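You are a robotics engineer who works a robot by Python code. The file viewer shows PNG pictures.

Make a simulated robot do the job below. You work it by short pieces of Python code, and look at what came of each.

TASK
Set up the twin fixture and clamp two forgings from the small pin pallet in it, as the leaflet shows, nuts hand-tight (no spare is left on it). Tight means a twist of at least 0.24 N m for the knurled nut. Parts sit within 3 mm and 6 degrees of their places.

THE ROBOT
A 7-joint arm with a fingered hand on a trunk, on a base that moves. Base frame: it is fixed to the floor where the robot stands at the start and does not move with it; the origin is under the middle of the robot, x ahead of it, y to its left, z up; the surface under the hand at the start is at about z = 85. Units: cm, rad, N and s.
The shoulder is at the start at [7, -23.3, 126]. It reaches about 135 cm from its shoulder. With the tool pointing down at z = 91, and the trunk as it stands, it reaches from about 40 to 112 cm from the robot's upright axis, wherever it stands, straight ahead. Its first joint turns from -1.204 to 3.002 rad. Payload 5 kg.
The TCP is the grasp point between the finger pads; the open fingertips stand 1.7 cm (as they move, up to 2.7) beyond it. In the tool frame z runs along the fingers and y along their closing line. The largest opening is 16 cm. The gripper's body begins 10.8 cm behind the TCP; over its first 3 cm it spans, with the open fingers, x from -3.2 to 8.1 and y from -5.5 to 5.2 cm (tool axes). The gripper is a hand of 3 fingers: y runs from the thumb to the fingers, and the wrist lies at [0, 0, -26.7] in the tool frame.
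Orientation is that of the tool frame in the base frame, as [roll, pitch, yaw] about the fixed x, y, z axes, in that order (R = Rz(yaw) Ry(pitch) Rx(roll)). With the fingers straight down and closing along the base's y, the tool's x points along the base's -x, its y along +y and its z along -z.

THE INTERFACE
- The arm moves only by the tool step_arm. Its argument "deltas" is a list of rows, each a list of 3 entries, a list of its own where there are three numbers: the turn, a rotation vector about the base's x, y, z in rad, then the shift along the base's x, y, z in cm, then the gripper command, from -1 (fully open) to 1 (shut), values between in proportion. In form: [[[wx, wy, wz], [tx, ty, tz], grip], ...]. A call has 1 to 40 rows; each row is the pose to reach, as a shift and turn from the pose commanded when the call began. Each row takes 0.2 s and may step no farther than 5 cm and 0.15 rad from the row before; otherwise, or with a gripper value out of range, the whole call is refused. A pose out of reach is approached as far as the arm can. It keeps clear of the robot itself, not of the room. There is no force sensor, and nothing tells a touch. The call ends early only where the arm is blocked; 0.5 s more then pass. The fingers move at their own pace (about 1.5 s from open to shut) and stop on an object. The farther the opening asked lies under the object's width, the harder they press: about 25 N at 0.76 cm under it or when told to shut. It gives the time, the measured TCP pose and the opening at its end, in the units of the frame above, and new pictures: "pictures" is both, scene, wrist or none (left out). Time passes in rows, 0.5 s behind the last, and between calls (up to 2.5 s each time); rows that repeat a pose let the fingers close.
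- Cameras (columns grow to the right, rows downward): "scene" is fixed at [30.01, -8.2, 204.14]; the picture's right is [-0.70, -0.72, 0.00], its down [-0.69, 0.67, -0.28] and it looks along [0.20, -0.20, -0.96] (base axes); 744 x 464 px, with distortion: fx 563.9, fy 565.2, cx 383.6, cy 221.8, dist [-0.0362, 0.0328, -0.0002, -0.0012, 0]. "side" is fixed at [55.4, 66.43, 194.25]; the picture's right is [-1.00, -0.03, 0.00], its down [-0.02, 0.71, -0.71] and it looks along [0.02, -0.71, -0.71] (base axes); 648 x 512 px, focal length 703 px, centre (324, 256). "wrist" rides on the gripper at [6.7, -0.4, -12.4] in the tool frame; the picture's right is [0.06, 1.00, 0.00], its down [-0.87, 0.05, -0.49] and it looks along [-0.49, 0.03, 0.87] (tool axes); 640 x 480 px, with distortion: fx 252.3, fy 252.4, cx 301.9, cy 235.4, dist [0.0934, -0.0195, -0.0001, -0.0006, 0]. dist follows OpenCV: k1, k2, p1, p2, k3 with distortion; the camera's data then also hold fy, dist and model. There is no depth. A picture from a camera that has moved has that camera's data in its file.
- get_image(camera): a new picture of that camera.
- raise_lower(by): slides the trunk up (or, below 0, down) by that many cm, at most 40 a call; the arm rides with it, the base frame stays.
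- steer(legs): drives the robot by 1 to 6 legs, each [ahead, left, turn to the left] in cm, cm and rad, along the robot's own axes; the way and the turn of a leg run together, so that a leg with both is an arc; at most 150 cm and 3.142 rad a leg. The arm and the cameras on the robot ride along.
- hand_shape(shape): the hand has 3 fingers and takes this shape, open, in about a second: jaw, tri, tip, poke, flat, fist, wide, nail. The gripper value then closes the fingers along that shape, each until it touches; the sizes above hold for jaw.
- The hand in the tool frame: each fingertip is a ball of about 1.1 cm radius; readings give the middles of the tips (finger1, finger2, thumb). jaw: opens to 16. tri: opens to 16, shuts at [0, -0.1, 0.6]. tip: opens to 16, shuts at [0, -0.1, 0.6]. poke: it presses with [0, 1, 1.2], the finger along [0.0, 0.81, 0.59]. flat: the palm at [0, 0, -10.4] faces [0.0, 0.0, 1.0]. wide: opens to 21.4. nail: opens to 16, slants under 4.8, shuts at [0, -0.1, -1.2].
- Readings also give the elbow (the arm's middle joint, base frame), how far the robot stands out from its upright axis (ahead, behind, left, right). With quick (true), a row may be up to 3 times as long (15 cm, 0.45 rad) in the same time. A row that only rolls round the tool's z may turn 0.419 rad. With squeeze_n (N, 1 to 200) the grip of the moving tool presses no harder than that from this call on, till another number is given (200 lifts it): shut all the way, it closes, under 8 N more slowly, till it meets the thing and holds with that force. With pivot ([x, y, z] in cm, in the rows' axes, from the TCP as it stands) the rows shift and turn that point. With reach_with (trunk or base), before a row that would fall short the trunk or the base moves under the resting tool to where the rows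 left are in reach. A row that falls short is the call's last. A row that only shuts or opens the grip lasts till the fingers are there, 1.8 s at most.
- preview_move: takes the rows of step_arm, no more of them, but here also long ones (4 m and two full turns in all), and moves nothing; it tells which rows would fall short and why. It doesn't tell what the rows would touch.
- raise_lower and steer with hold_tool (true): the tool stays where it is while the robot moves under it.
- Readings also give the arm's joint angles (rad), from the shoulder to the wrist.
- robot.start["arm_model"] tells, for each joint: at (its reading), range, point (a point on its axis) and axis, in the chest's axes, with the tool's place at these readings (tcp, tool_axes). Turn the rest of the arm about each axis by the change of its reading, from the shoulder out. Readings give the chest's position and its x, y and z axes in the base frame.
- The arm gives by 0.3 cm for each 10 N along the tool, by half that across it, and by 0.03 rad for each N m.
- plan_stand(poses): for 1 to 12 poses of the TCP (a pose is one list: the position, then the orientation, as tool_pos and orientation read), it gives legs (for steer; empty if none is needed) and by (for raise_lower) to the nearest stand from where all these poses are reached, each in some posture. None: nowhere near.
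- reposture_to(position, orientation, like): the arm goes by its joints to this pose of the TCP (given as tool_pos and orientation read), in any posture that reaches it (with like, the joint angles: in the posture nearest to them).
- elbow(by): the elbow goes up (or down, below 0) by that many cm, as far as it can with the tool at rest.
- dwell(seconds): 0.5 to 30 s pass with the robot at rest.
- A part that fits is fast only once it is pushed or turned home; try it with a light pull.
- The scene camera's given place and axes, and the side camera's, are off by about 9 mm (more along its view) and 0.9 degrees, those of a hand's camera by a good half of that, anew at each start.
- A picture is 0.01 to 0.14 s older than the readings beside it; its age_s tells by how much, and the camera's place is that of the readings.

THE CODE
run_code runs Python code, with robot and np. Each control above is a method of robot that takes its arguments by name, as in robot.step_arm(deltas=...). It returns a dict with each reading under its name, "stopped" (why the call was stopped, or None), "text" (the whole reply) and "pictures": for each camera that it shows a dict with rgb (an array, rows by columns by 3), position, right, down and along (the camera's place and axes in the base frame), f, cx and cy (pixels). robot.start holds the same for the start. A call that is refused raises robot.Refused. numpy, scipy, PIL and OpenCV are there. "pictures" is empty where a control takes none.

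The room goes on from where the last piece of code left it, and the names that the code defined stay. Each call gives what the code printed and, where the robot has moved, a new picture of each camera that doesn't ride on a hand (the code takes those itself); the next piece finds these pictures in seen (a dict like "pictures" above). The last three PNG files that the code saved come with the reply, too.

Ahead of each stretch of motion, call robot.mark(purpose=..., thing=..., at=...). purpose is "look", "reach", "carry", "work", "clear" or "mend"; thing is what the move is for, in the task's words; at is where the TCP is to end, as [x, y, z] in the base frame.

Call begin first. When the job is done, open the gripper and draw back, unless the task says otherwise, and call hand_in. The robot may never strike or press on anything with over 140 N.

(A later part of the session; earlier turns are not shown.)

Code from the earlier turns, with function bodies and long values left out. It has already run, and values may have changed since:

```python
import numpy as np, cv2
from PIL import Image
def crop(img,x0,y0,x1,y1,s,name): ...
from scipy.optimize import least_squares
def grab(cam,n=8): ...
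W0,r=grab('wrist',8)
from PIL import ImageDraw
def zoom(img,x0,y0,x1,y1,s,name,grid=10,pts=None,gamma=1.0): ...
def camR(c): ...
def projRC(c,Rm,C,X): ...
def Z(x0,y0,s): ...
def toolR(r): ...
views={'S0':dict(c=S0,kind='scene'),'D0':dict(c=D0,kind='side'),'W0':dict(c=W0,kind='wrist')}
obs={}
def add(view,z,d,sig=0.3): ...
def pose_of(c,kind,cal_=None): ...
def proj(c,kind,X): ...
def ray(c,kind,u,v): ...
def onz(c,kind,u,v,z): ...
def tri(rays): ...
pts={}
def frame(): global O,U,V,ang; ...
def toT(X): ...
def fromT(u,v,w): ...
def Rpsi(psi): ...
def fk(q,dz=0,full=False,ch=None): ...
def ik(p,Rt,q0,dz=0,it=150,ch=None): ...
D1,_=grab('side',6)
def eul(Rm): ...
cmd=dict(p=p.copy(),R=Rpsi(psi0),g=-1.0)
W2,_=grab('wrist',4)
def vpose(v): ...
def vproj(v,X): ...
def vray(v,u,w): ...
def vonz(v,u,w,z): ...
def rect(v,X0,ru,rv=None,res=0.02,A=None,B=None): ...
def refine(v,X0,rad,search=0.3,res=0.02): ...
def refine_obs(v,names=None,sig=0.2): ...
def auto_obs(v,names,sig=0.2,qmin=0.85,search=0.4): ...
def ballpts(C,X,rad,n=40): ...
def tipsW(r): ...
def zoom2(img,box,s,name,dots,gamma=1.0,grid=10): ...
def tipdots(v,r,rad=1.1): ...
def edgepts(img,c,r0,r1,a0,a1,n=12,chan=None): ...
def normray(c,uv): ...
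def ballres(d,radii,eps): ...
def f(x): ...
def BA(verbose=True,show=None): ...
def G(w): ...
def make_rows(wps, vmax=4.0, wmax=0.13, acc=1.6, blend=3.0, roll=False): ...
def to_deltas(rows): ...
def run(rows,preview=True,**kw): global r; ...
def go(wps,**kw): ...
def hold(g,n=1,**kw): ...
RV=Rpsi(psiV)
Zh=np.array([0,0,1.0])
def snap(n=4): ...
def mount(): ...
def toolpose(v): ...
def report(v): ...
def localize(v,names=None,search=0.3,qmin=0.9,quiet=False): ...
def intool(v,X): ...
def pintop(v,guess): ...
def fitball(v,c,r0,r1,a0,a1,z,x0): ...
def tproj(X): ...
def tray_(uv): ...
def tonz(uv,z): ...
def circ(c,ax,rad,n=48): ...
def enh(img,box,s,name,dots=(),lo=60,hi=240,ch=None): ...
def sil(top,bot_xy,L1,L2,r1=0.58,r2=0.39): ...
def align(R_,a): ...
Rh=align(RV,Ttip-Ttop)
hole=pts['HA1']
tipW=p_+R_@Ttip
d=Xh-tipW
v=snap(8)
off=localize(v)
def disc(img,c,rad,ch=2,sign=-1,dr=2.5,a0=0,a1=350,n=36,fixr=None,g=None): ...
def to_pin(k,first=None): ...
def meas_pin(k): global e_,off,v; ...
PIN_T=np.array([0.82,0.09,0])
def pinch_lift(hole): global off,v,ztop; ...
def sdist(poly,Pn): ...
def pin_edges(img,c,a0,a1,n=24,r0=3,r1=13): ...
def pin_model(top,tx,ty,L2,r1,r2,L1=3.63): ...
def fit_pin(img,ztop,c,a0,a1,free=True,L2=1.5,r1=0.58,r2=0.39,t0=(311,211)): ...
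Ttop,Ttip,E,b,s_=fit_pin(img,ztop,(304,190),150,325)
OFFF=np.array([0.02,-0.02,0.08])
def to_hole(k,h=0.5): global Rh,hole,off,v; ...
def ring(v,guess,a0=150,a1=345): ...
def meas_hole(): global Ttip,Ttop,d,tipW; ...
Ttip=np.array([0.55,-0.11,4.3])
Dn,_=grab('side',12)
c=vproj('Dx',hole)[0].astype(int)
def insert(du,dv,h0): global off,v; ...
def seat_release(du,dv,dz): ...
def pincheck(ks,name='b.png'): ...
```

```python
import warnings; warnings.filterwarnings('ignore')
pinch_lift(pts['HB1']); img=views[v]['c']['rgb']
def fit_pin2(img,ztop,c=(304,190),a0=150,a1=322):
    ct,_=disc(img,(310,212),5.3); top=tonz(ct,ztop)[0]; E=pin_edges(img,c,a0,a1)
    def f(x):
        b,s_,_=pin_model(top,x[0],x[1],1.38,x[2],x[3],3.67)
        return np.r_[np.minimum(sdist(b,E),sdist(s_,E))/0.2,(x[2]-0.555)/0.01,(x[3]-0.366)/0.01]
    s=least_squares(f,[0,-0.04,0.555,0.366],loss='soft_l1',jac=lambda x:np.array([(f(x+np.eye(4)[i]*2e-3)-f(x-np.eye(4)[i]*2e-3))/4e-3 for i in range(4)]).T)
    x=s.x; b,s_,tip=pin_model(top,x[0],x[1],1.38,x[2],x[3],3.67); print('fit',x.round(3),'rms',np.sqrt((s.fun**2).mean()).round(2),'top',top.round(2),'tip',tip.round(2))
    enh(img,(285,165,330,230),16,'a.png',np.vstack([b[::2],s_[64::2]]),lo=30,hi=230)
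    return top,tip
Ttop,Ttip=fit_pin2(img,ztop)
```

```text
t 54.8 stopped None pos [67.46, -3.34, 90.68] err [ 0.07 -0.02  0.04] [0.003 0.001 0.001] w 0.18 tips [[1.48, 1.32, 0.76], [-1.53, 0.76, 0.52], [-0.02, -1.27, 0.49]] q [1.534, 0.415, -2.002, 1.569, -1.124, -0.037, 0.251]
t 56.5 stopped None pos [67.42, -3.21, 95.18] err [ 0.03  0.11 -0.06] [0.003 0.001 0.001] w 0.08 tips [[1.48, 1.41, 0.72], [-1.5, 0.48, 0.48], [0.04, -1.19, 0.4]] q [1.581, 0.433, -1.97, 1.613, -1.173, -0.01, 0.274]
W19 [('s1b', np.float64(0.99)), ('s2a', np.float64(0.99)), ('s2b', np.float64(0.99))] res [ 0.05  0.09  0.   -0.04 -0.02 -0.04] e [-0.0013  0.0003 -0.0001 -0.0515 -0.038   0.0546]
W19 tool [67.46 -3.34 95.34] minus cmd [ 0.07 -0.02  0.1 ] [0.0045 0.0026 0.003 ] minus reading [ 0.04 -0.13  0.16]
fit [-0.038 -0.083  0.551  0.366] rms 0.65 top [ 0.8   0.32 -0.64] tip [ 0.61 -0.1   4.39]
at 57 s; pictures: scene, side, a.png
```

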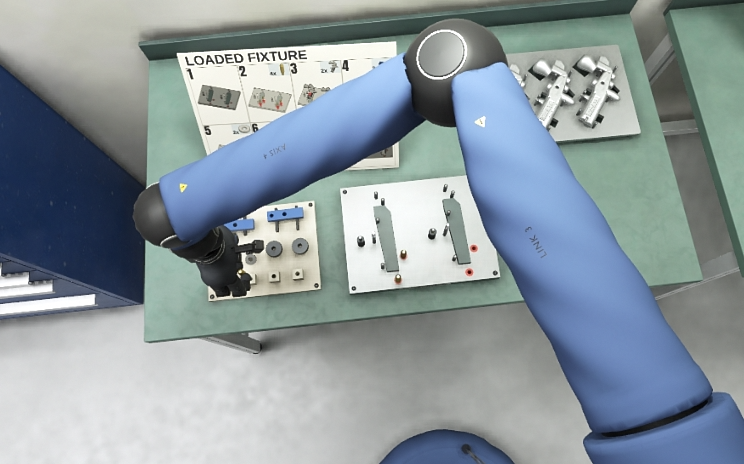

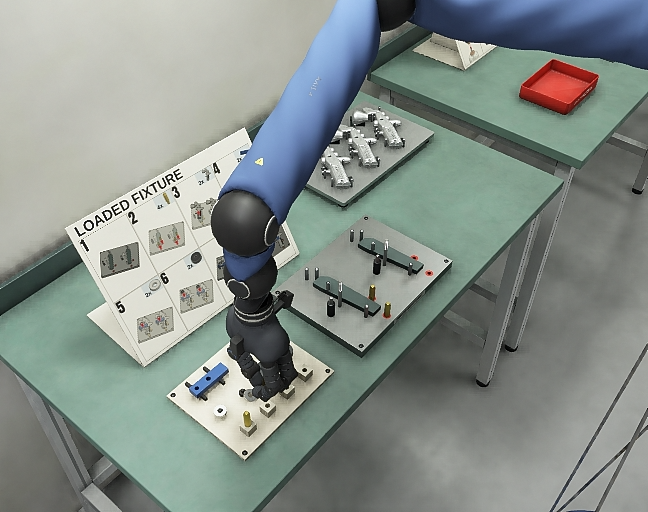

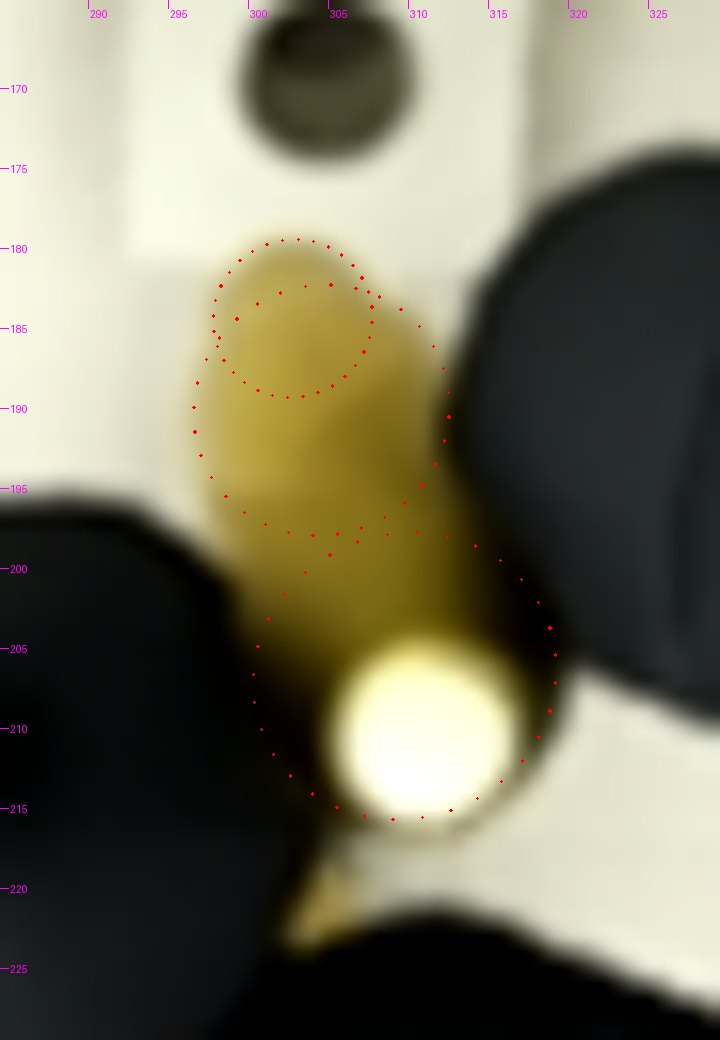

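```python
Ttop=Ttop+[0,-0.04,0]; Ttip=Ttip+[0.0,0.04,0]
def meas_hole():
    global d,tipW
    img=views[v]['c']['rgb']; ct,_=disc(img,tproj(Ttop)[0],5.3); dT=tonz(ct,Ttop[2])[0]-Ttop; print('top moved',dT.round(3))
    c,rad=ring(v,vproj(v,hole)[0]); p_,R_=toolpose(v); Xh=vonz(v,*c,hole[2]); tipW=p_+R_@Ttip
    print('ring',c,rad,'pred',vproj(v,hole)[0],'hole-tip',(toT(Xh)-toT(tipW)).round(3),'map-tip',(toT(hole)-toT(tipW)).round(3))
    ax=(Ttip-Ttop)/np.linalg.norm(Ttip-Ttop)
    enh(img,(280,160,330,230),15,'a.png',np.vstack([tproj(circ(Ttip,ax,0.37,16)),tproj(circ(Ttop+3.67*ax,ax,0.56,20)),[c,ct],vproj(v,circ(Xh,Zh,0.85,30))]),lo=0,hi=200)
    Dn,_=grab('side',12); views['Dx']=dict(c=Dn,kind='side'); c=vproj('Dx',hole)[0].astype(int)
    zoom2(Dn['rgb'],(c[0]-17,c[1]-25,c[0]+18,c[1]+10),24,'b.png',np.vstack([vproj('Dx',hole+[0,0,h]) for h in np.arange(0,5.5,0.5)]),gamma=0.6)
to_hole('HB1'); meas_hole()
```

```text
t 60.9 stopped None pos [38.78, -41.87, 91.92] err [-0.13 -0.12  0.01] [-0.001  0.002  0.003] w 0.0 tips [[1.6, 1.26, 0.68], [-1.5, 0.48, 0.48], [0.0, -1.23, 0.47]] q [1.595, 1.255, -2.135, 2.089, -1.14, -0.194, -0.122]
W20 [('F2', np.float64(0.91)), ('F3', np.float64(0.93))] res [-0.01  0.02  0.04 -0.01] e [-0.0001 -0.0006  0.0004 -0.0262  0.0125  0.0383]
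W20 tool [ 38.84 -41.85  92.  ] minus cmd [-0.06 -0.1   0.09] [0.0002 0.0047 0.0035] minus reading [0.06 0.02 0.08]
top moved [-0.005 -0.015  0.   ]
ring [302.54428723 183.69845624] 10.556383821067785 pred [302.31573751 184.17596422] hole-tip [-0.089  0.013 -0.512] map-tip [-0.126  0.028 -0.512]
at 61 s; pictures: scene, side, a.png, b.png
```

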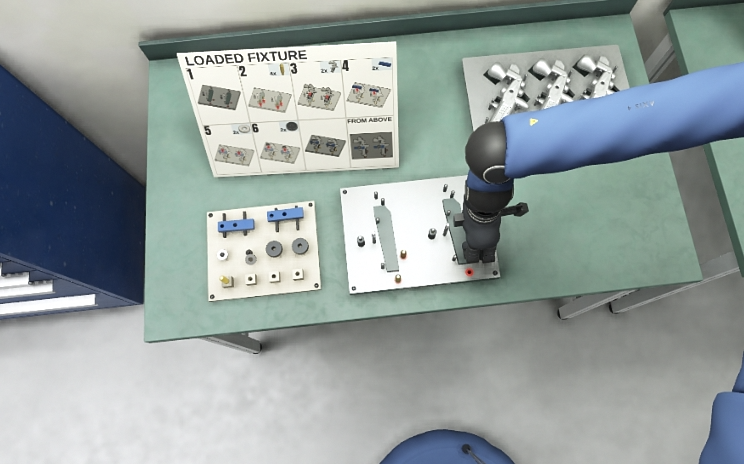

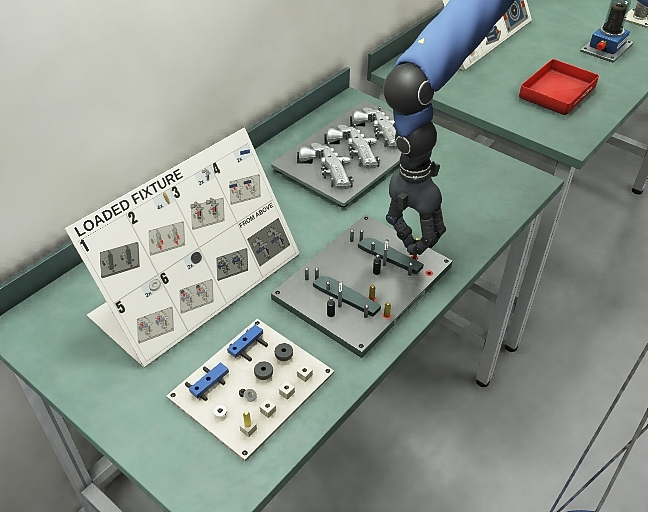

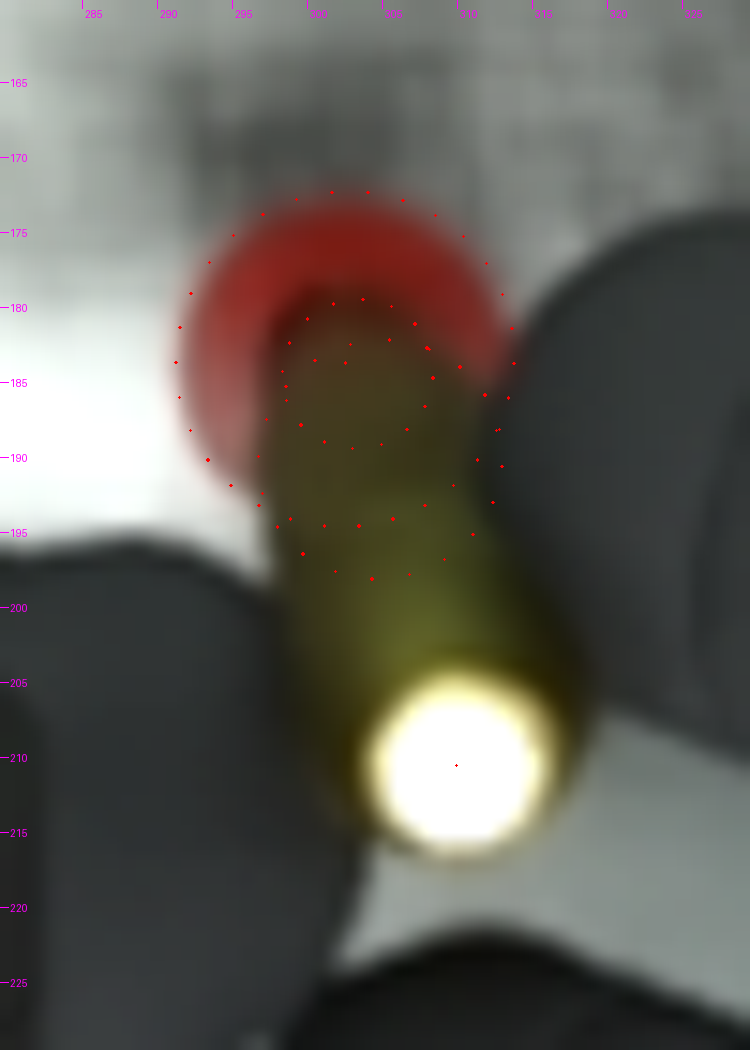

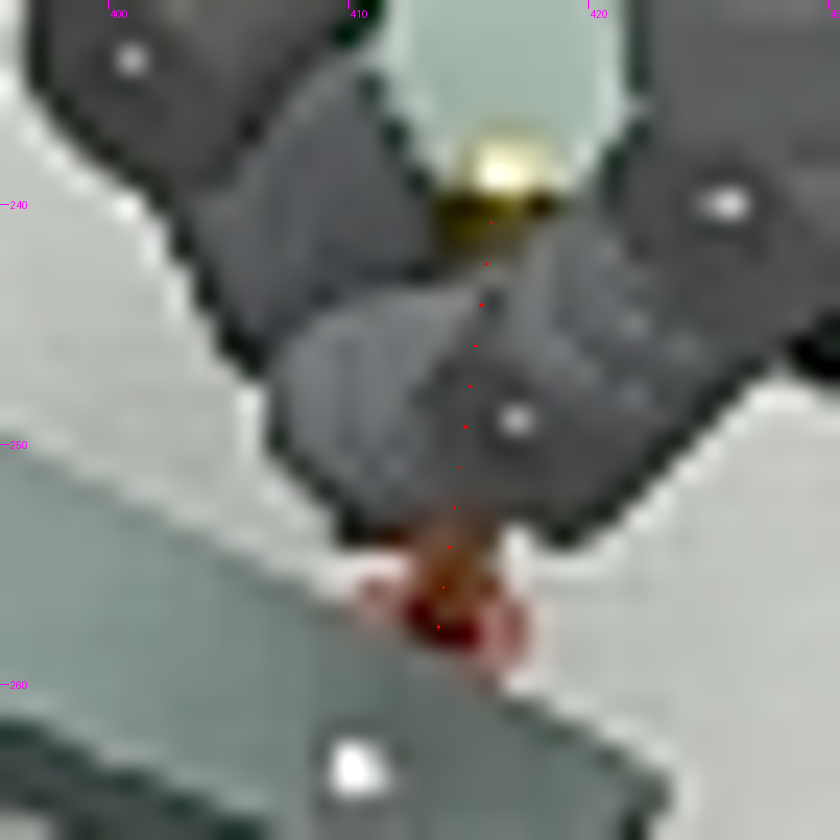

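```python
insert(-0.045,0.0,0.51)
```

```text
t 62.7 stopped None pos [38.96, -41.66, 90.34] err [ 0.03  0.05 -0.06] [-0.001  0.004  0.004] w 0.0 tips [[1.6, 1.26, 0.68], [-1.5, 0.48, 0.48], [0.0, -1.23, 0.47]] q [1.569, 1.243, -2.138, 2.07, -1.114, -0.204, -0.131]
W21 [('F3', np.float64(0.91))] res [0.03 0.03] e [ 0.0009 -0.0006 -0.0006 -0.0035  0.0672  0.0225]
W21 tool [ 38.98 -41.71  90.49] minus cmd [0.05 0.   0.09] [0.0006 0.0035 0.0022] minus reading [ 0.02 -0.05  0.15]
top moved [-0.042 -0.002  0.   ]
at 63 s; pictures: scene, side, a.png
```

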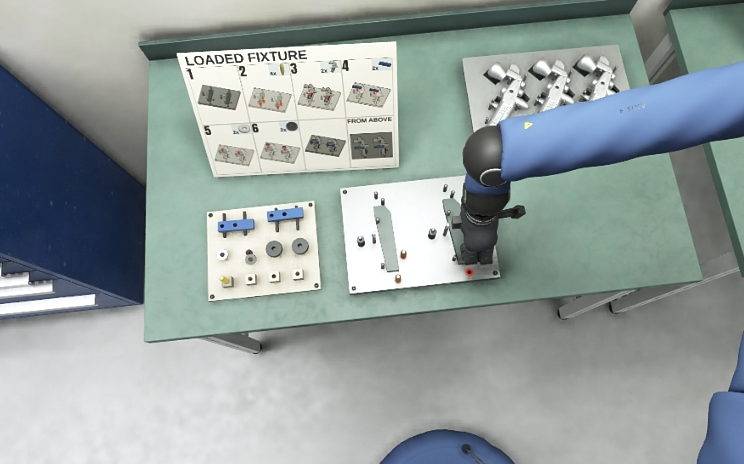

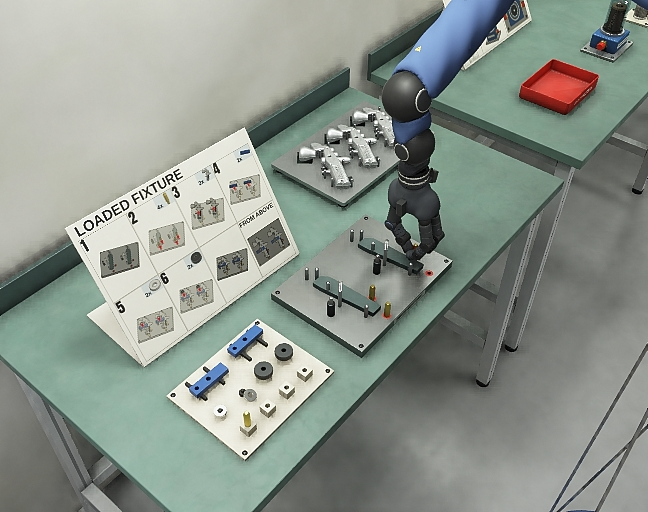

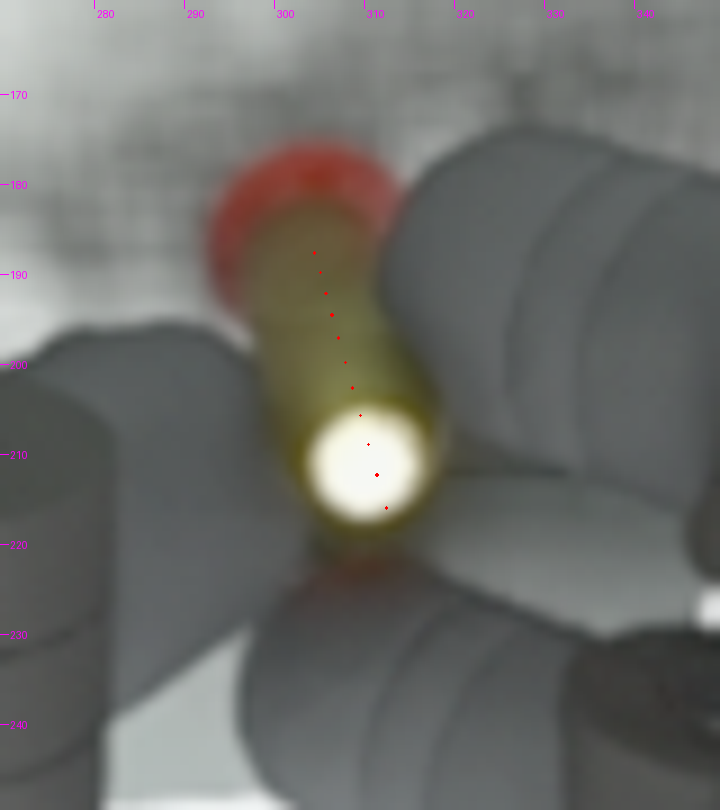

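```python
def seat_release(du,dv,dz):
    p1_=cmd['p']+du*U+dv*V
    run([(p1_-[0,0,dz],Rh,1.0),(p1_-[0,0,dz],Rh,G(2.2))],preview=False)
seat_release(0.06,-0.02,0.25)
robot.mark(purpose='clear',thing='locating pin',at=[float(a) for a in cmd['p']+[0,0,6]])
def to_pin(k,first=None):
    tp=pts[k]-RV@PIN_T; tp[2]=90.72; tp=tp-np.array([0.05,-0.01,0.09])
    robot.mark(purpose='reach',thing='locating pin',at=[float(a) for a in tp])
    zt=O[2]+10.0; p_=cmd['p']
    wp=(first or [])+[(np.r_[p_[:2],zt],RV,G(2.6)),(np.r_[tp[:2],zt-1.0],RV,G(2.6)),(tp,RV,G(2.4))]
    go(wp,vmax=4.2,acc=1.4,blend=2.2)
to_pin('p1',first=[(cmd['p']+[0,0,2.8],Rh,G(2.3))]); meas_pin('p1'); pincheck(['HA1','HA2','HB1'])
```

```text
t 64.1 stopped None pos [39.05, -41.69, 90.19] err [0.17 0.06 0.04] [-0.002  0.001  0.003] w 2.62 tips [[1.47, 2.17, 0.6], [-1.51, 2.15, 0.6], [0.05, -2.59, 0.45]] q [1.564, 1.241, -2.138, 2.068, -1.108, -0.209, -0.133]
t 68.3 stopped None pos [70.43, 0.54, 90.61] err [-0.03  0.   -0.02] [-0.001  0.002  0.   ] w 2.33 tips [[1.51, 2.35, 0.59], [-1.5, 2.11, 0.6], [0.0, -2.44, 0.51]] q [1.513, 0.337, -1.967, 1.456, -1.154, -0.01, 0.227]
W22 [('T1', np.float64(0.94)), ('s1a', np.float64(0.99)), ('s1b', np.float64(0.98))] res [-0.05  0.15  0.03  0.07  0.04 -0.21] e [ 0.0005  0.0005  0.0003 -0.0568 -0.0156  0.0451]
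W22 tool [70.46  0.5  90.61] minus cmd [-0.   -0.04 -0.02] [0.0005 0.0015 0.0023] minus reading [ 0.03 -0.04  0.  ]
top [305.60064401 211.94041449] 5.030292187691242 vs map [-0.01024321  0.04550485  0.        ] in tool [0.75604361 0.02125653 0.46521749]
at 68 s; pictures: scene, side, a.png, b.png
```

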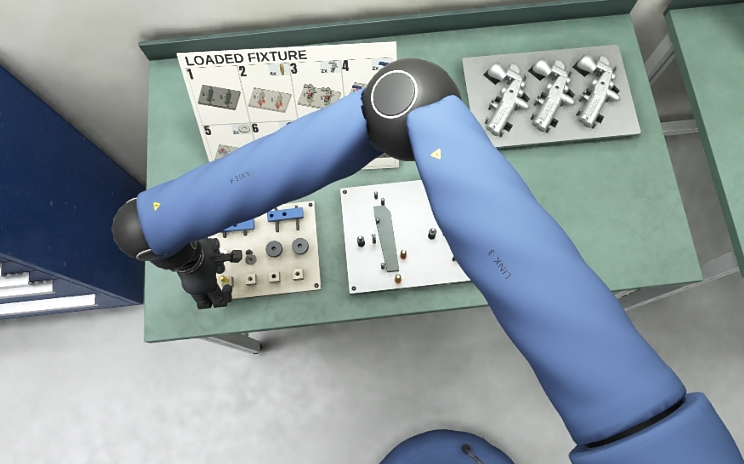

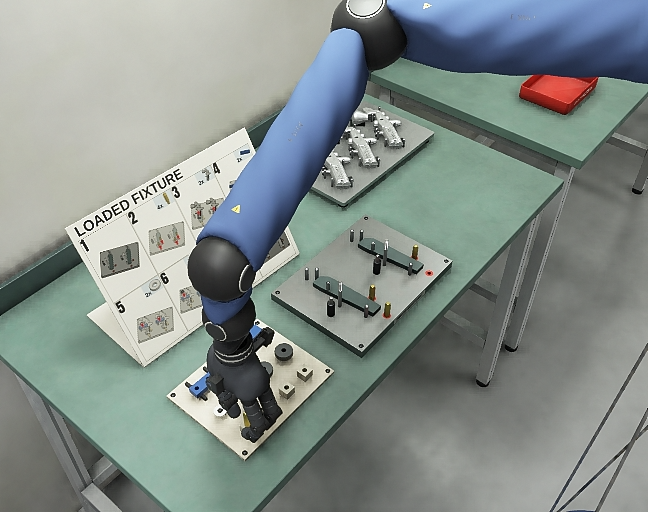

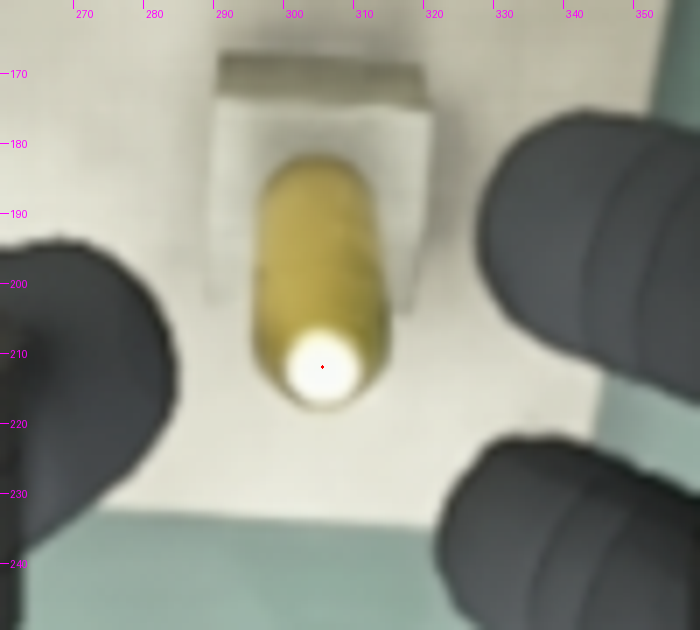

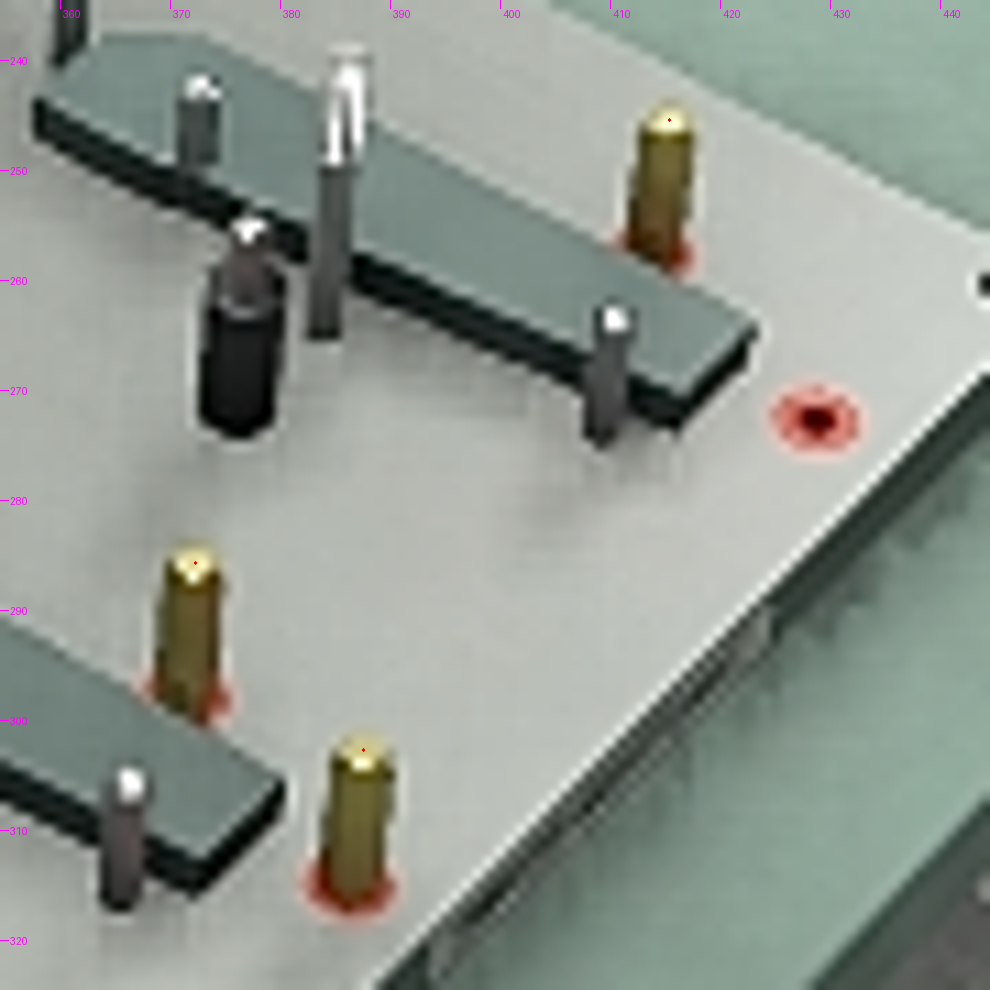

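```python
pinch_lift(pts['HB2']); img=views[v]['c']['rgb']; Ttop,Ttip=fit_pin2(img,ztop)
```

```text
t 70.2 stopped None pos [70.58, 0.47, 90.57] err [ 0.02 -0.08 -0.06] [-0.001  0.002  0.   ] w 0.1 tips [[1.57, 1.48, 0.74], [-1.47, 0.8, 0.54], [-0.02, -1.09, 0.55]] q [1.513, 0.335, -1.967, 1.45, -1.152, -0.01, 0.225]
t 71.8 stopped None pos [70.55, 0.66, 95.32] err [-0.01  0.11  0.09] [0.001 0.001 0.   ] w 0.0 tips [[1.57, 1.48, 0.74], [-1.47, 0.63, 0.55], [-0.01, -1.0, 0.52]] q [1.559, 0.353, -1.936, 1.496, -1.203, 0.012, 0.246]
W23 [('T1', np.float64(0.96)), ('s1a', np.float64(0.99)), ('s1b', np.float64(0.99))] res [-0.03  0.06  0.02 -0.05  0.04  0.02] e [ 0.0013 -0.0012  0.0002 -0.0098  0.0757 -0.0107]
W23 tool [70.57  0.54 95.35] minus cmd [ 0.01 -0.    0.12] [ 0.0017  0.0031 -0.    ] minus reading [ 0.02 -0.12  0.03]
fit [-0.022 -0.075  0.556  0.371] rms 1.09 top [ 0.8   0.45 -0.78] tip [0.69 0.08 4.25]
at 72 s; pictures: scene, side, a.png
```

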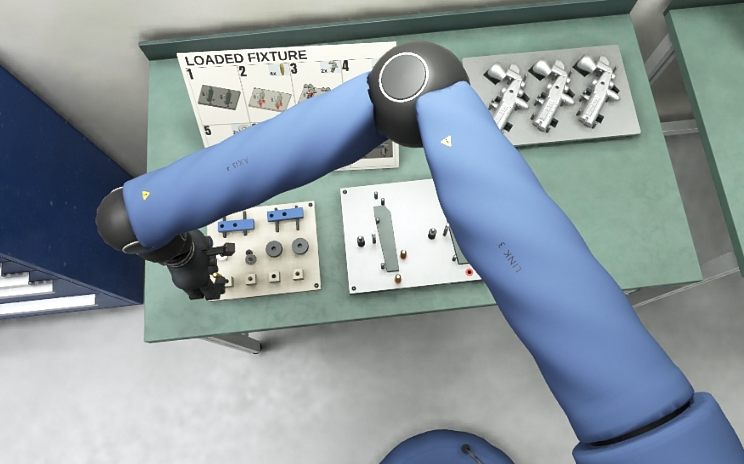

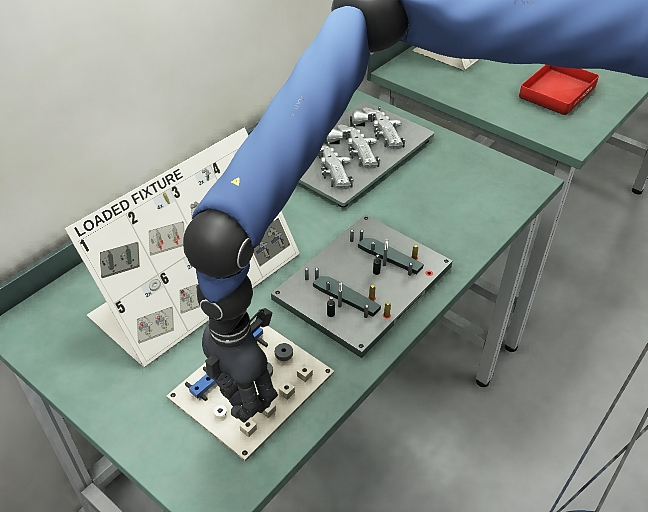

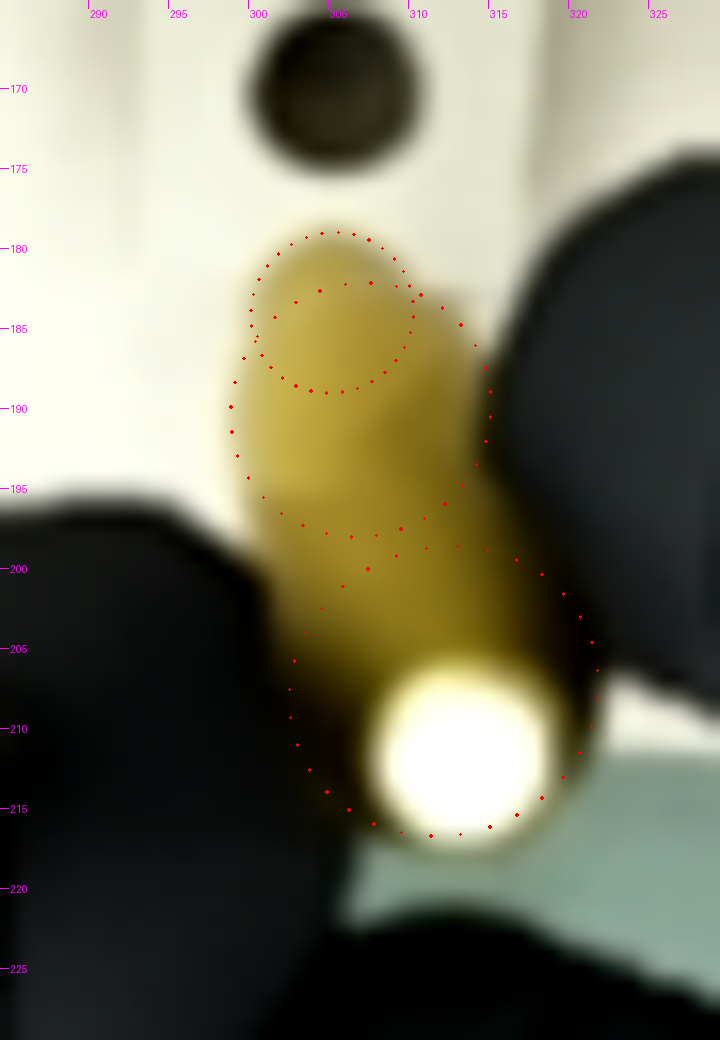

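```python
Ttop=Ttop+[0,-0.05,0]; Ttip=Ttip+[0.0,0.02,0]; OFFF=np.array([0.05,-0.01,0.08])
to_hole('HB2'); meas_hole()
```

```text
t 76.2 stopped None pos [36.11, -37.54, 91.74] err [-0.02 -0.18 -0.03] [-0.001  0.002 -0.001] w 0.0 tips [[1.57, 1.48, 0.74], [-1.47, 0.63, 0.55], [-0.01, -1.0, 0.52]] q [1.555, 1.243, -2.103, 2.189, -1.141, -0.255, -0.017]
W24 [('F3', np.float64(0.98))] res [0.04 0.01] e [ 0.0002 -0.0012 -0.0006 -0.0541  0.0531  0.01  ]
W24 tool [ 36.13 -37.41  91.87] minus cmd [ 0.   -0.04  0.1 ] [ 0.0015  0.0012 -0.0001] minus reading [0.02 0.13 0.13]
top moved [ 0.006 -0.013  0.   ]
ring [304.79568046 182.05280206] 10.660376653799291 pred [304.61696039 182.71114369] hole-tip [-0.005  0.015 -0.521] map-tip [-0.055  0.025 -0.521]
at 76 s; pictures: scene, side, a.png, b.png
```

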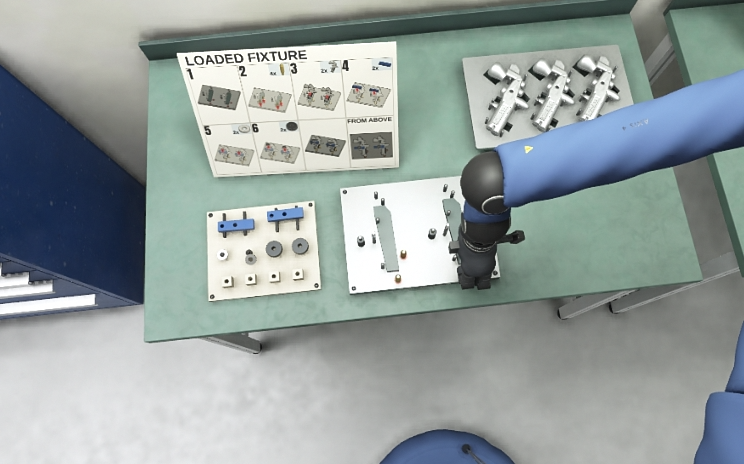

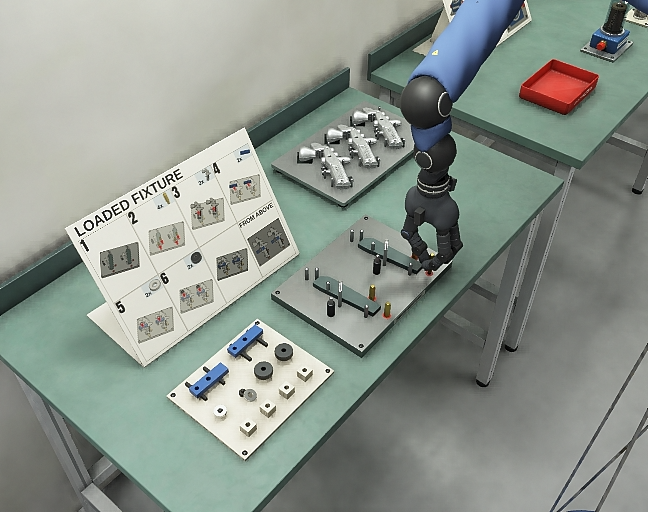

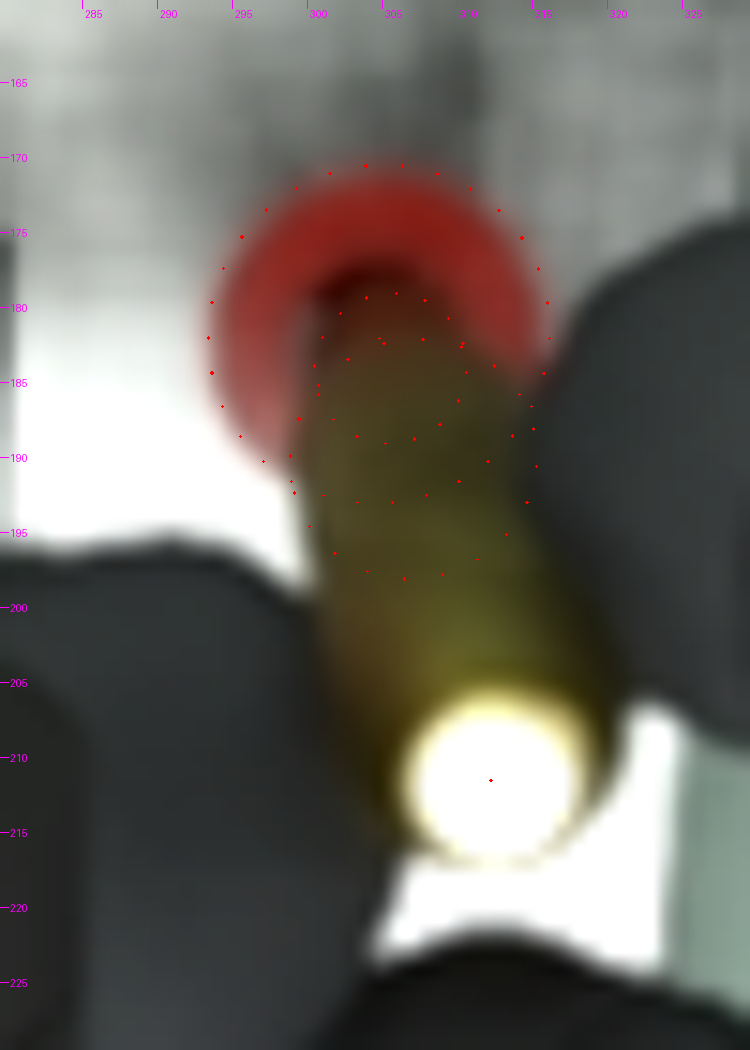

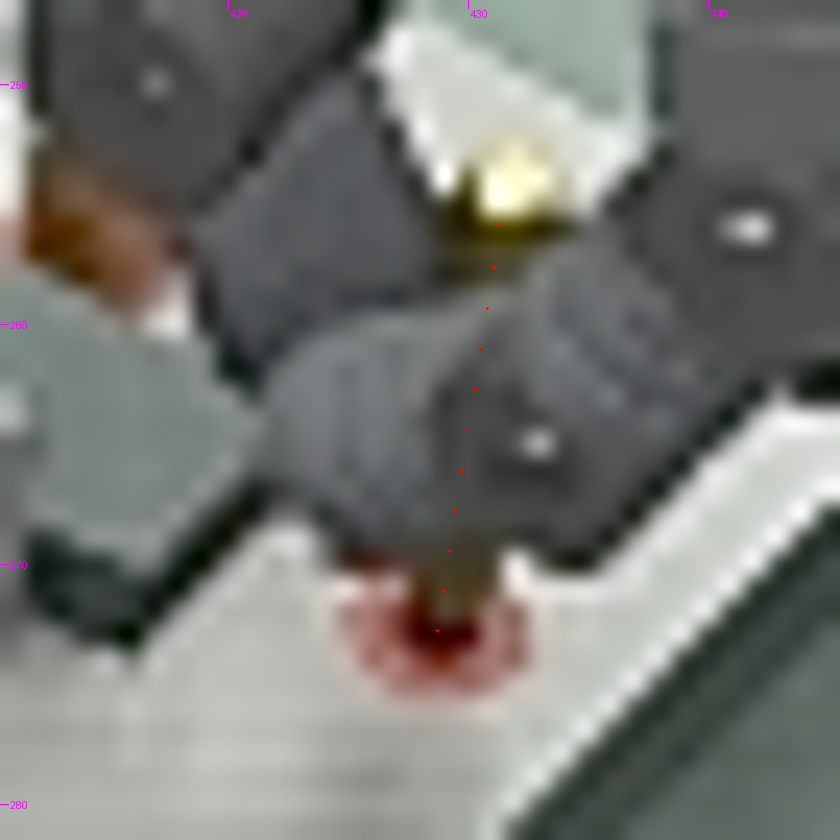

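```python
insert(0.0,0.025,0.52)
```

```text
t 78.1 stopped None pos [36.17, -37.33, 90.26] err [0.02 0.05 0.01] [-0.001  0.002 -0.001] w 0.0 tips [[1.57, 1.48, 0.74], [-1.47, 0.63, 0.55], [-0.01, -1.0, 0.52]] q [1.553, 1.229, -2.136, 2.171, -1.107, -0.265, -0.028]
W25 [('F3', np.float64(0.95))] res [0.05 0.02] e [ 0.0007 -0.0014 -0.0008 -0.0554  0.1071  0.0155]
W25 tool [ 36.23 -37.43  90.26] minus cmd [ 0.08 -0.05  0.02] [ 0.0013  0.0038 -0.0006] minus reading [ 0.06 -0.1   0.  ]
top moved [ 0.011 -0.02   0.   ]
at 78 s; pictures: scene, side, a.png
```

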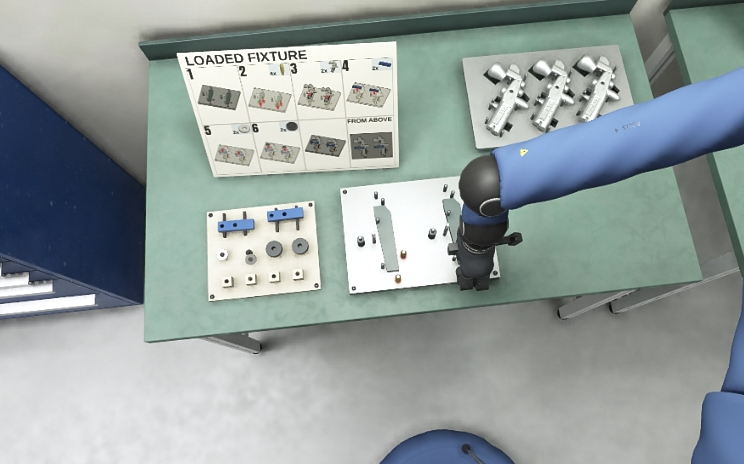

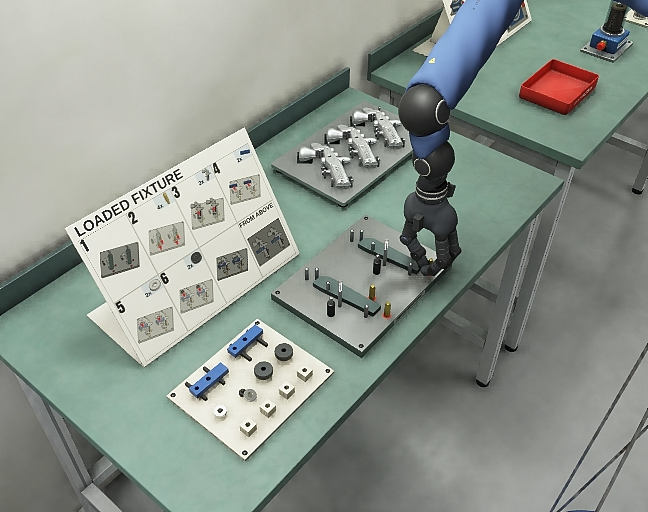

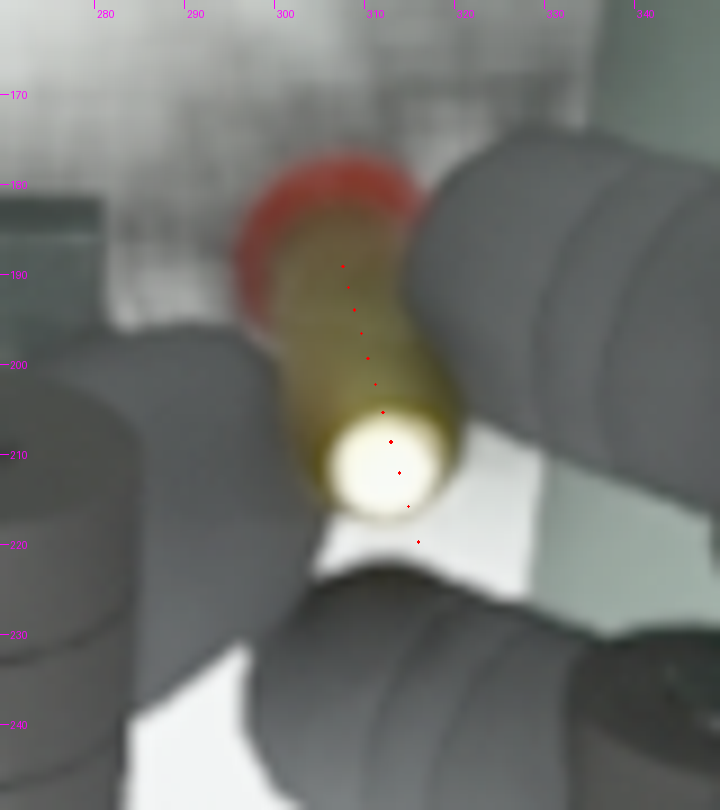

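```python
zoom(D1['rgb'],268,95,440,212,8,'a.png')
zoom(W0['rgb'],15,80,290,280,5,'b.png')
```

```text
at 78 s; pictures: a.png, b.png
```

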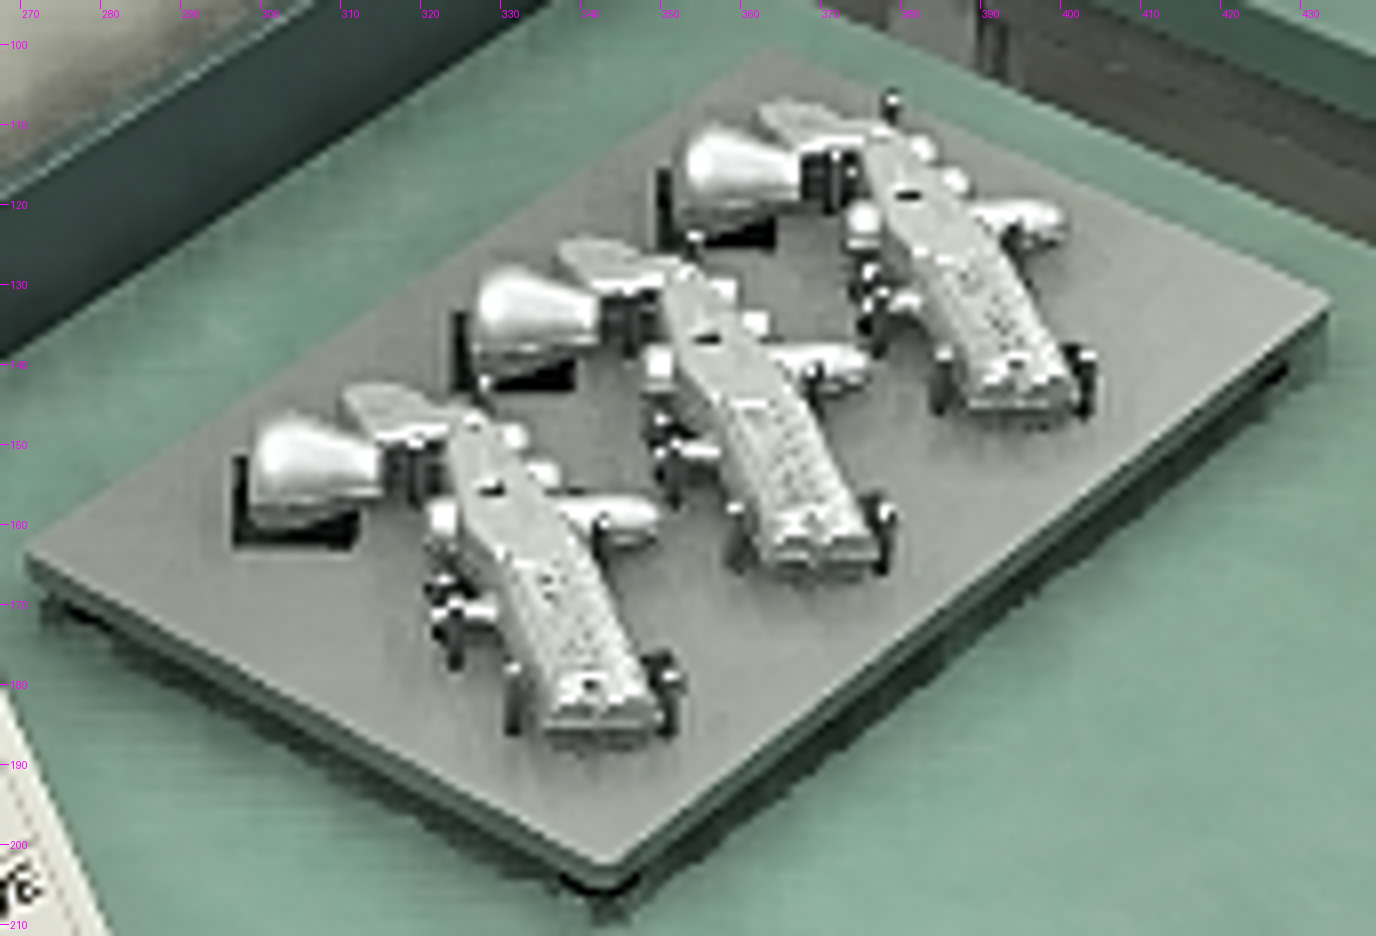

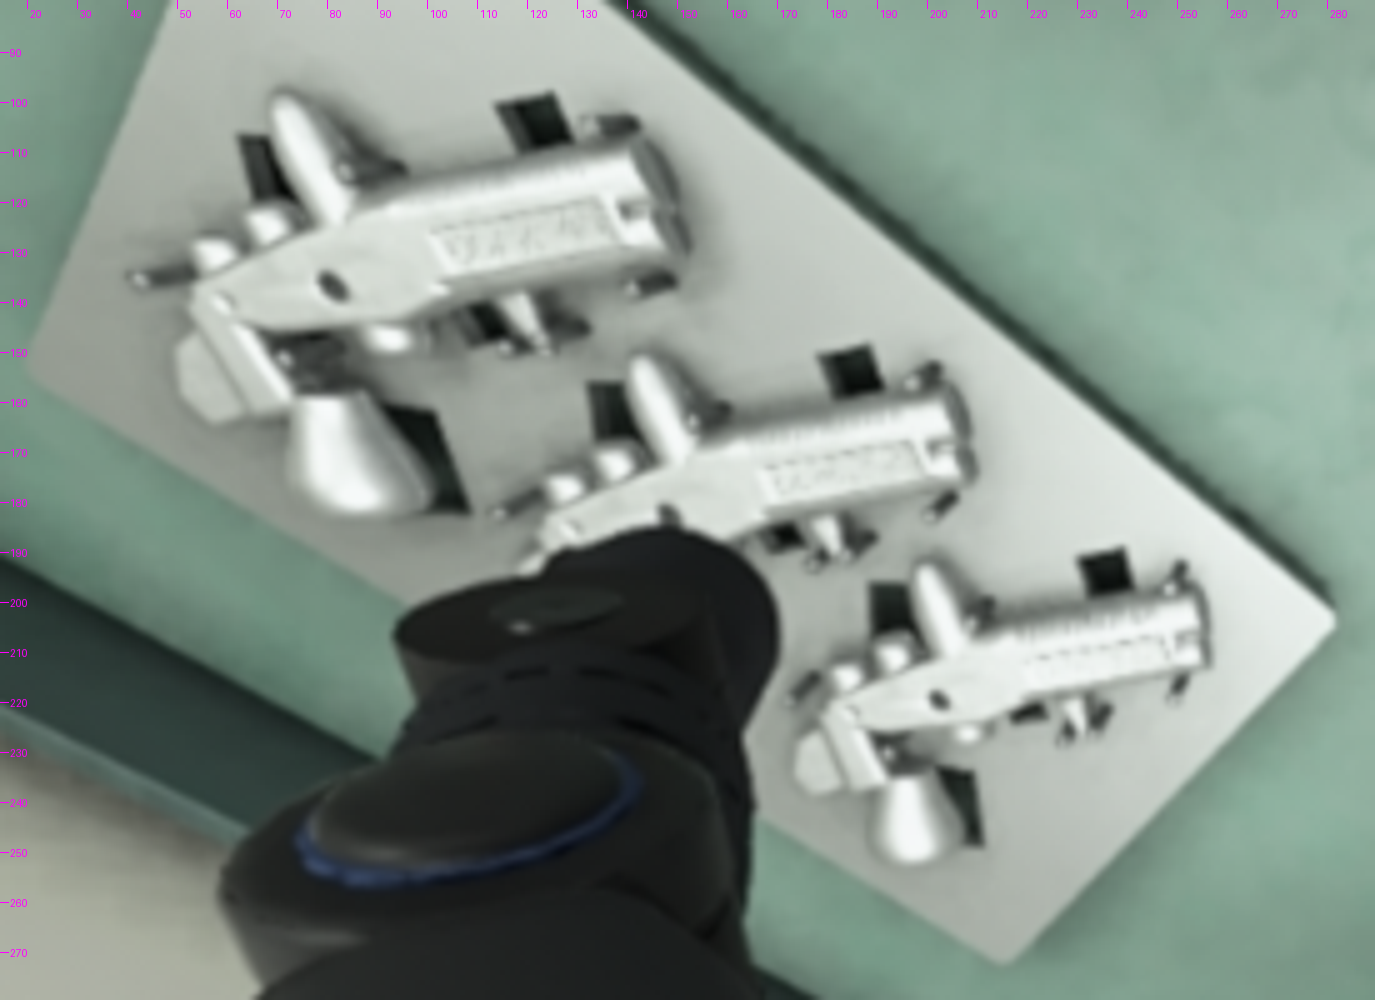

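```python
zS=Z(455,40,7); zD=Z(268,95,8); zW=Z(15,80,5)
add('S1',zS,dict(o1=(394,358),o2=(715,330),o3=(1032,301),t1=(274,606),t2=(599,580),t3=(925,549)),0.35)
add('D1',zD,dict(o1=(491,489),o2=(707,338),o3=(908,194),t1=(591,686),t3=(1016,365)),0.35)
add('W0',zW,dict(o1=(938,699),o3=(333,286),t3=(632,211),t2=(942,451),t1=(1188,639)),0.35)
for k in ('o1','o2','o3','t1','t2','t3'):
    pts[k]=tri([vray(vv,*o[:2]) for (vv,kk),o in obs.items() if kk==k]); print(k,pts[k].round(2),toT(pts[k]).round(2),[ (vproj(vv,pts[k])[0]-o[:2]).round(1) for (vv,kk),o in obs.items() if kk==k])
Xc=tri([vray('S1',*zS(146,760)),vray('D1',*zD(606,866)),vray('W0',*zW(1340,622))]); print('pallet corner',toT(Xc))
a=toT(pts['o1'])-toT(pts['t1']); print(np.degrees(np.arctan2(a[0],a[1])),np.linalg.norm(a))
a=toT(pts['o3'])-toT(pts['t3']); print(np.degrees(np.arctan2(a[0],a[1])),np.linalg.norm(a))
def axes(th): return np.cos(th)*U-np.sin(th)*V, np.sin(th)*U+np.cos(th)*V
A_,B_=axes(np.radians(30))
ims=[rect(vv,pts['o%d'%i]-2.5*B_-[0,0,1.0],7,11,res=0.025,A=A_,B=B_) for vv,i in (('S1',1),('W0',3),('W0',1))]
Image.fromarray(np.hstack(ims)).save('a.png')
# leaflet's top view, rectified on the plate's corners
src=np.array([Z(275,295,9)(*p) for p in [(643,580),(89,529),(128,106),(628,156)]],np.float32)
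s_=40; dst=np.array([[0,0],[31.5*s_,0],[31.5*s_,23.1*s_],[0,23.1*s_]],np.float32)
Hm=cv2.getPerspectiveTransform(src,dst); im=cv2.warpPerspective(W2['rgb'],Hm,(int(31.5*s_),int(23.1*s_)),flags=cv2.INTER_CUBIC)
im=np.clip((im.astype(float)-40)*2.6,0,255).astype(np.uint8); im=Image.fromarray(im); d_=ImageDraw.Draw(im)
for k in pts:
    if k[0] in 'gH' or k[:4] in('stud','heel'):
        t=toT(pts[k]); x,y=(t[0]+15.75)*s_,(11.55-t[1])*s_; rr=(0.6 if k[0]=='H' else 0.33)*s_; d_.ellipse([x-rr,y-rr,x+rr,y+rr],outline=(255,0,0))
im.save('b.png')
```

```text
o1 [ 57.07 -74.84  89.63] [25.12 30.03  2.51] [array([ 0.1, -0. ]), array([0.2, 0.3]), array([-0.1,  0.4])]
o2 [ 50.36 -83.06  89.67] [35.73 29.9   2.54] [array([-0. , -0.1]), array([0.1, 0. ])]
o3 [ 43.66 -91.26  89.73] [46.32 29.77  2.6 ] [array([0., 0.]), array([0.1, 0.1]), array([-0.1,  0.2])]
t1 [ 53.89 -65.27  89.64] [19.62 21.58  2.51] [array([-0.3,  0.3]), array([0.5, 0.1]), array([-0.6,  0.6])]
t2 [ 47.06 -73.12  90.26] [30.02 21.13  3.14] [array([-0. , -0.1]), array([ 0.1, -0.1])]
t3 [ 40.53 -81.7   89.74] [40.79 21.37  2.62] [array([-0.4, -0.3]), array([0.4, 0.1]), array([-0.3, -0. ])]
pallet corner [15.2995957  17.68706931  0.49329813]
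33.101431207148444 10.083060537429493
33.32646496578837 10.056324594681218
at 78 s; pictures: a.png, b.png
```

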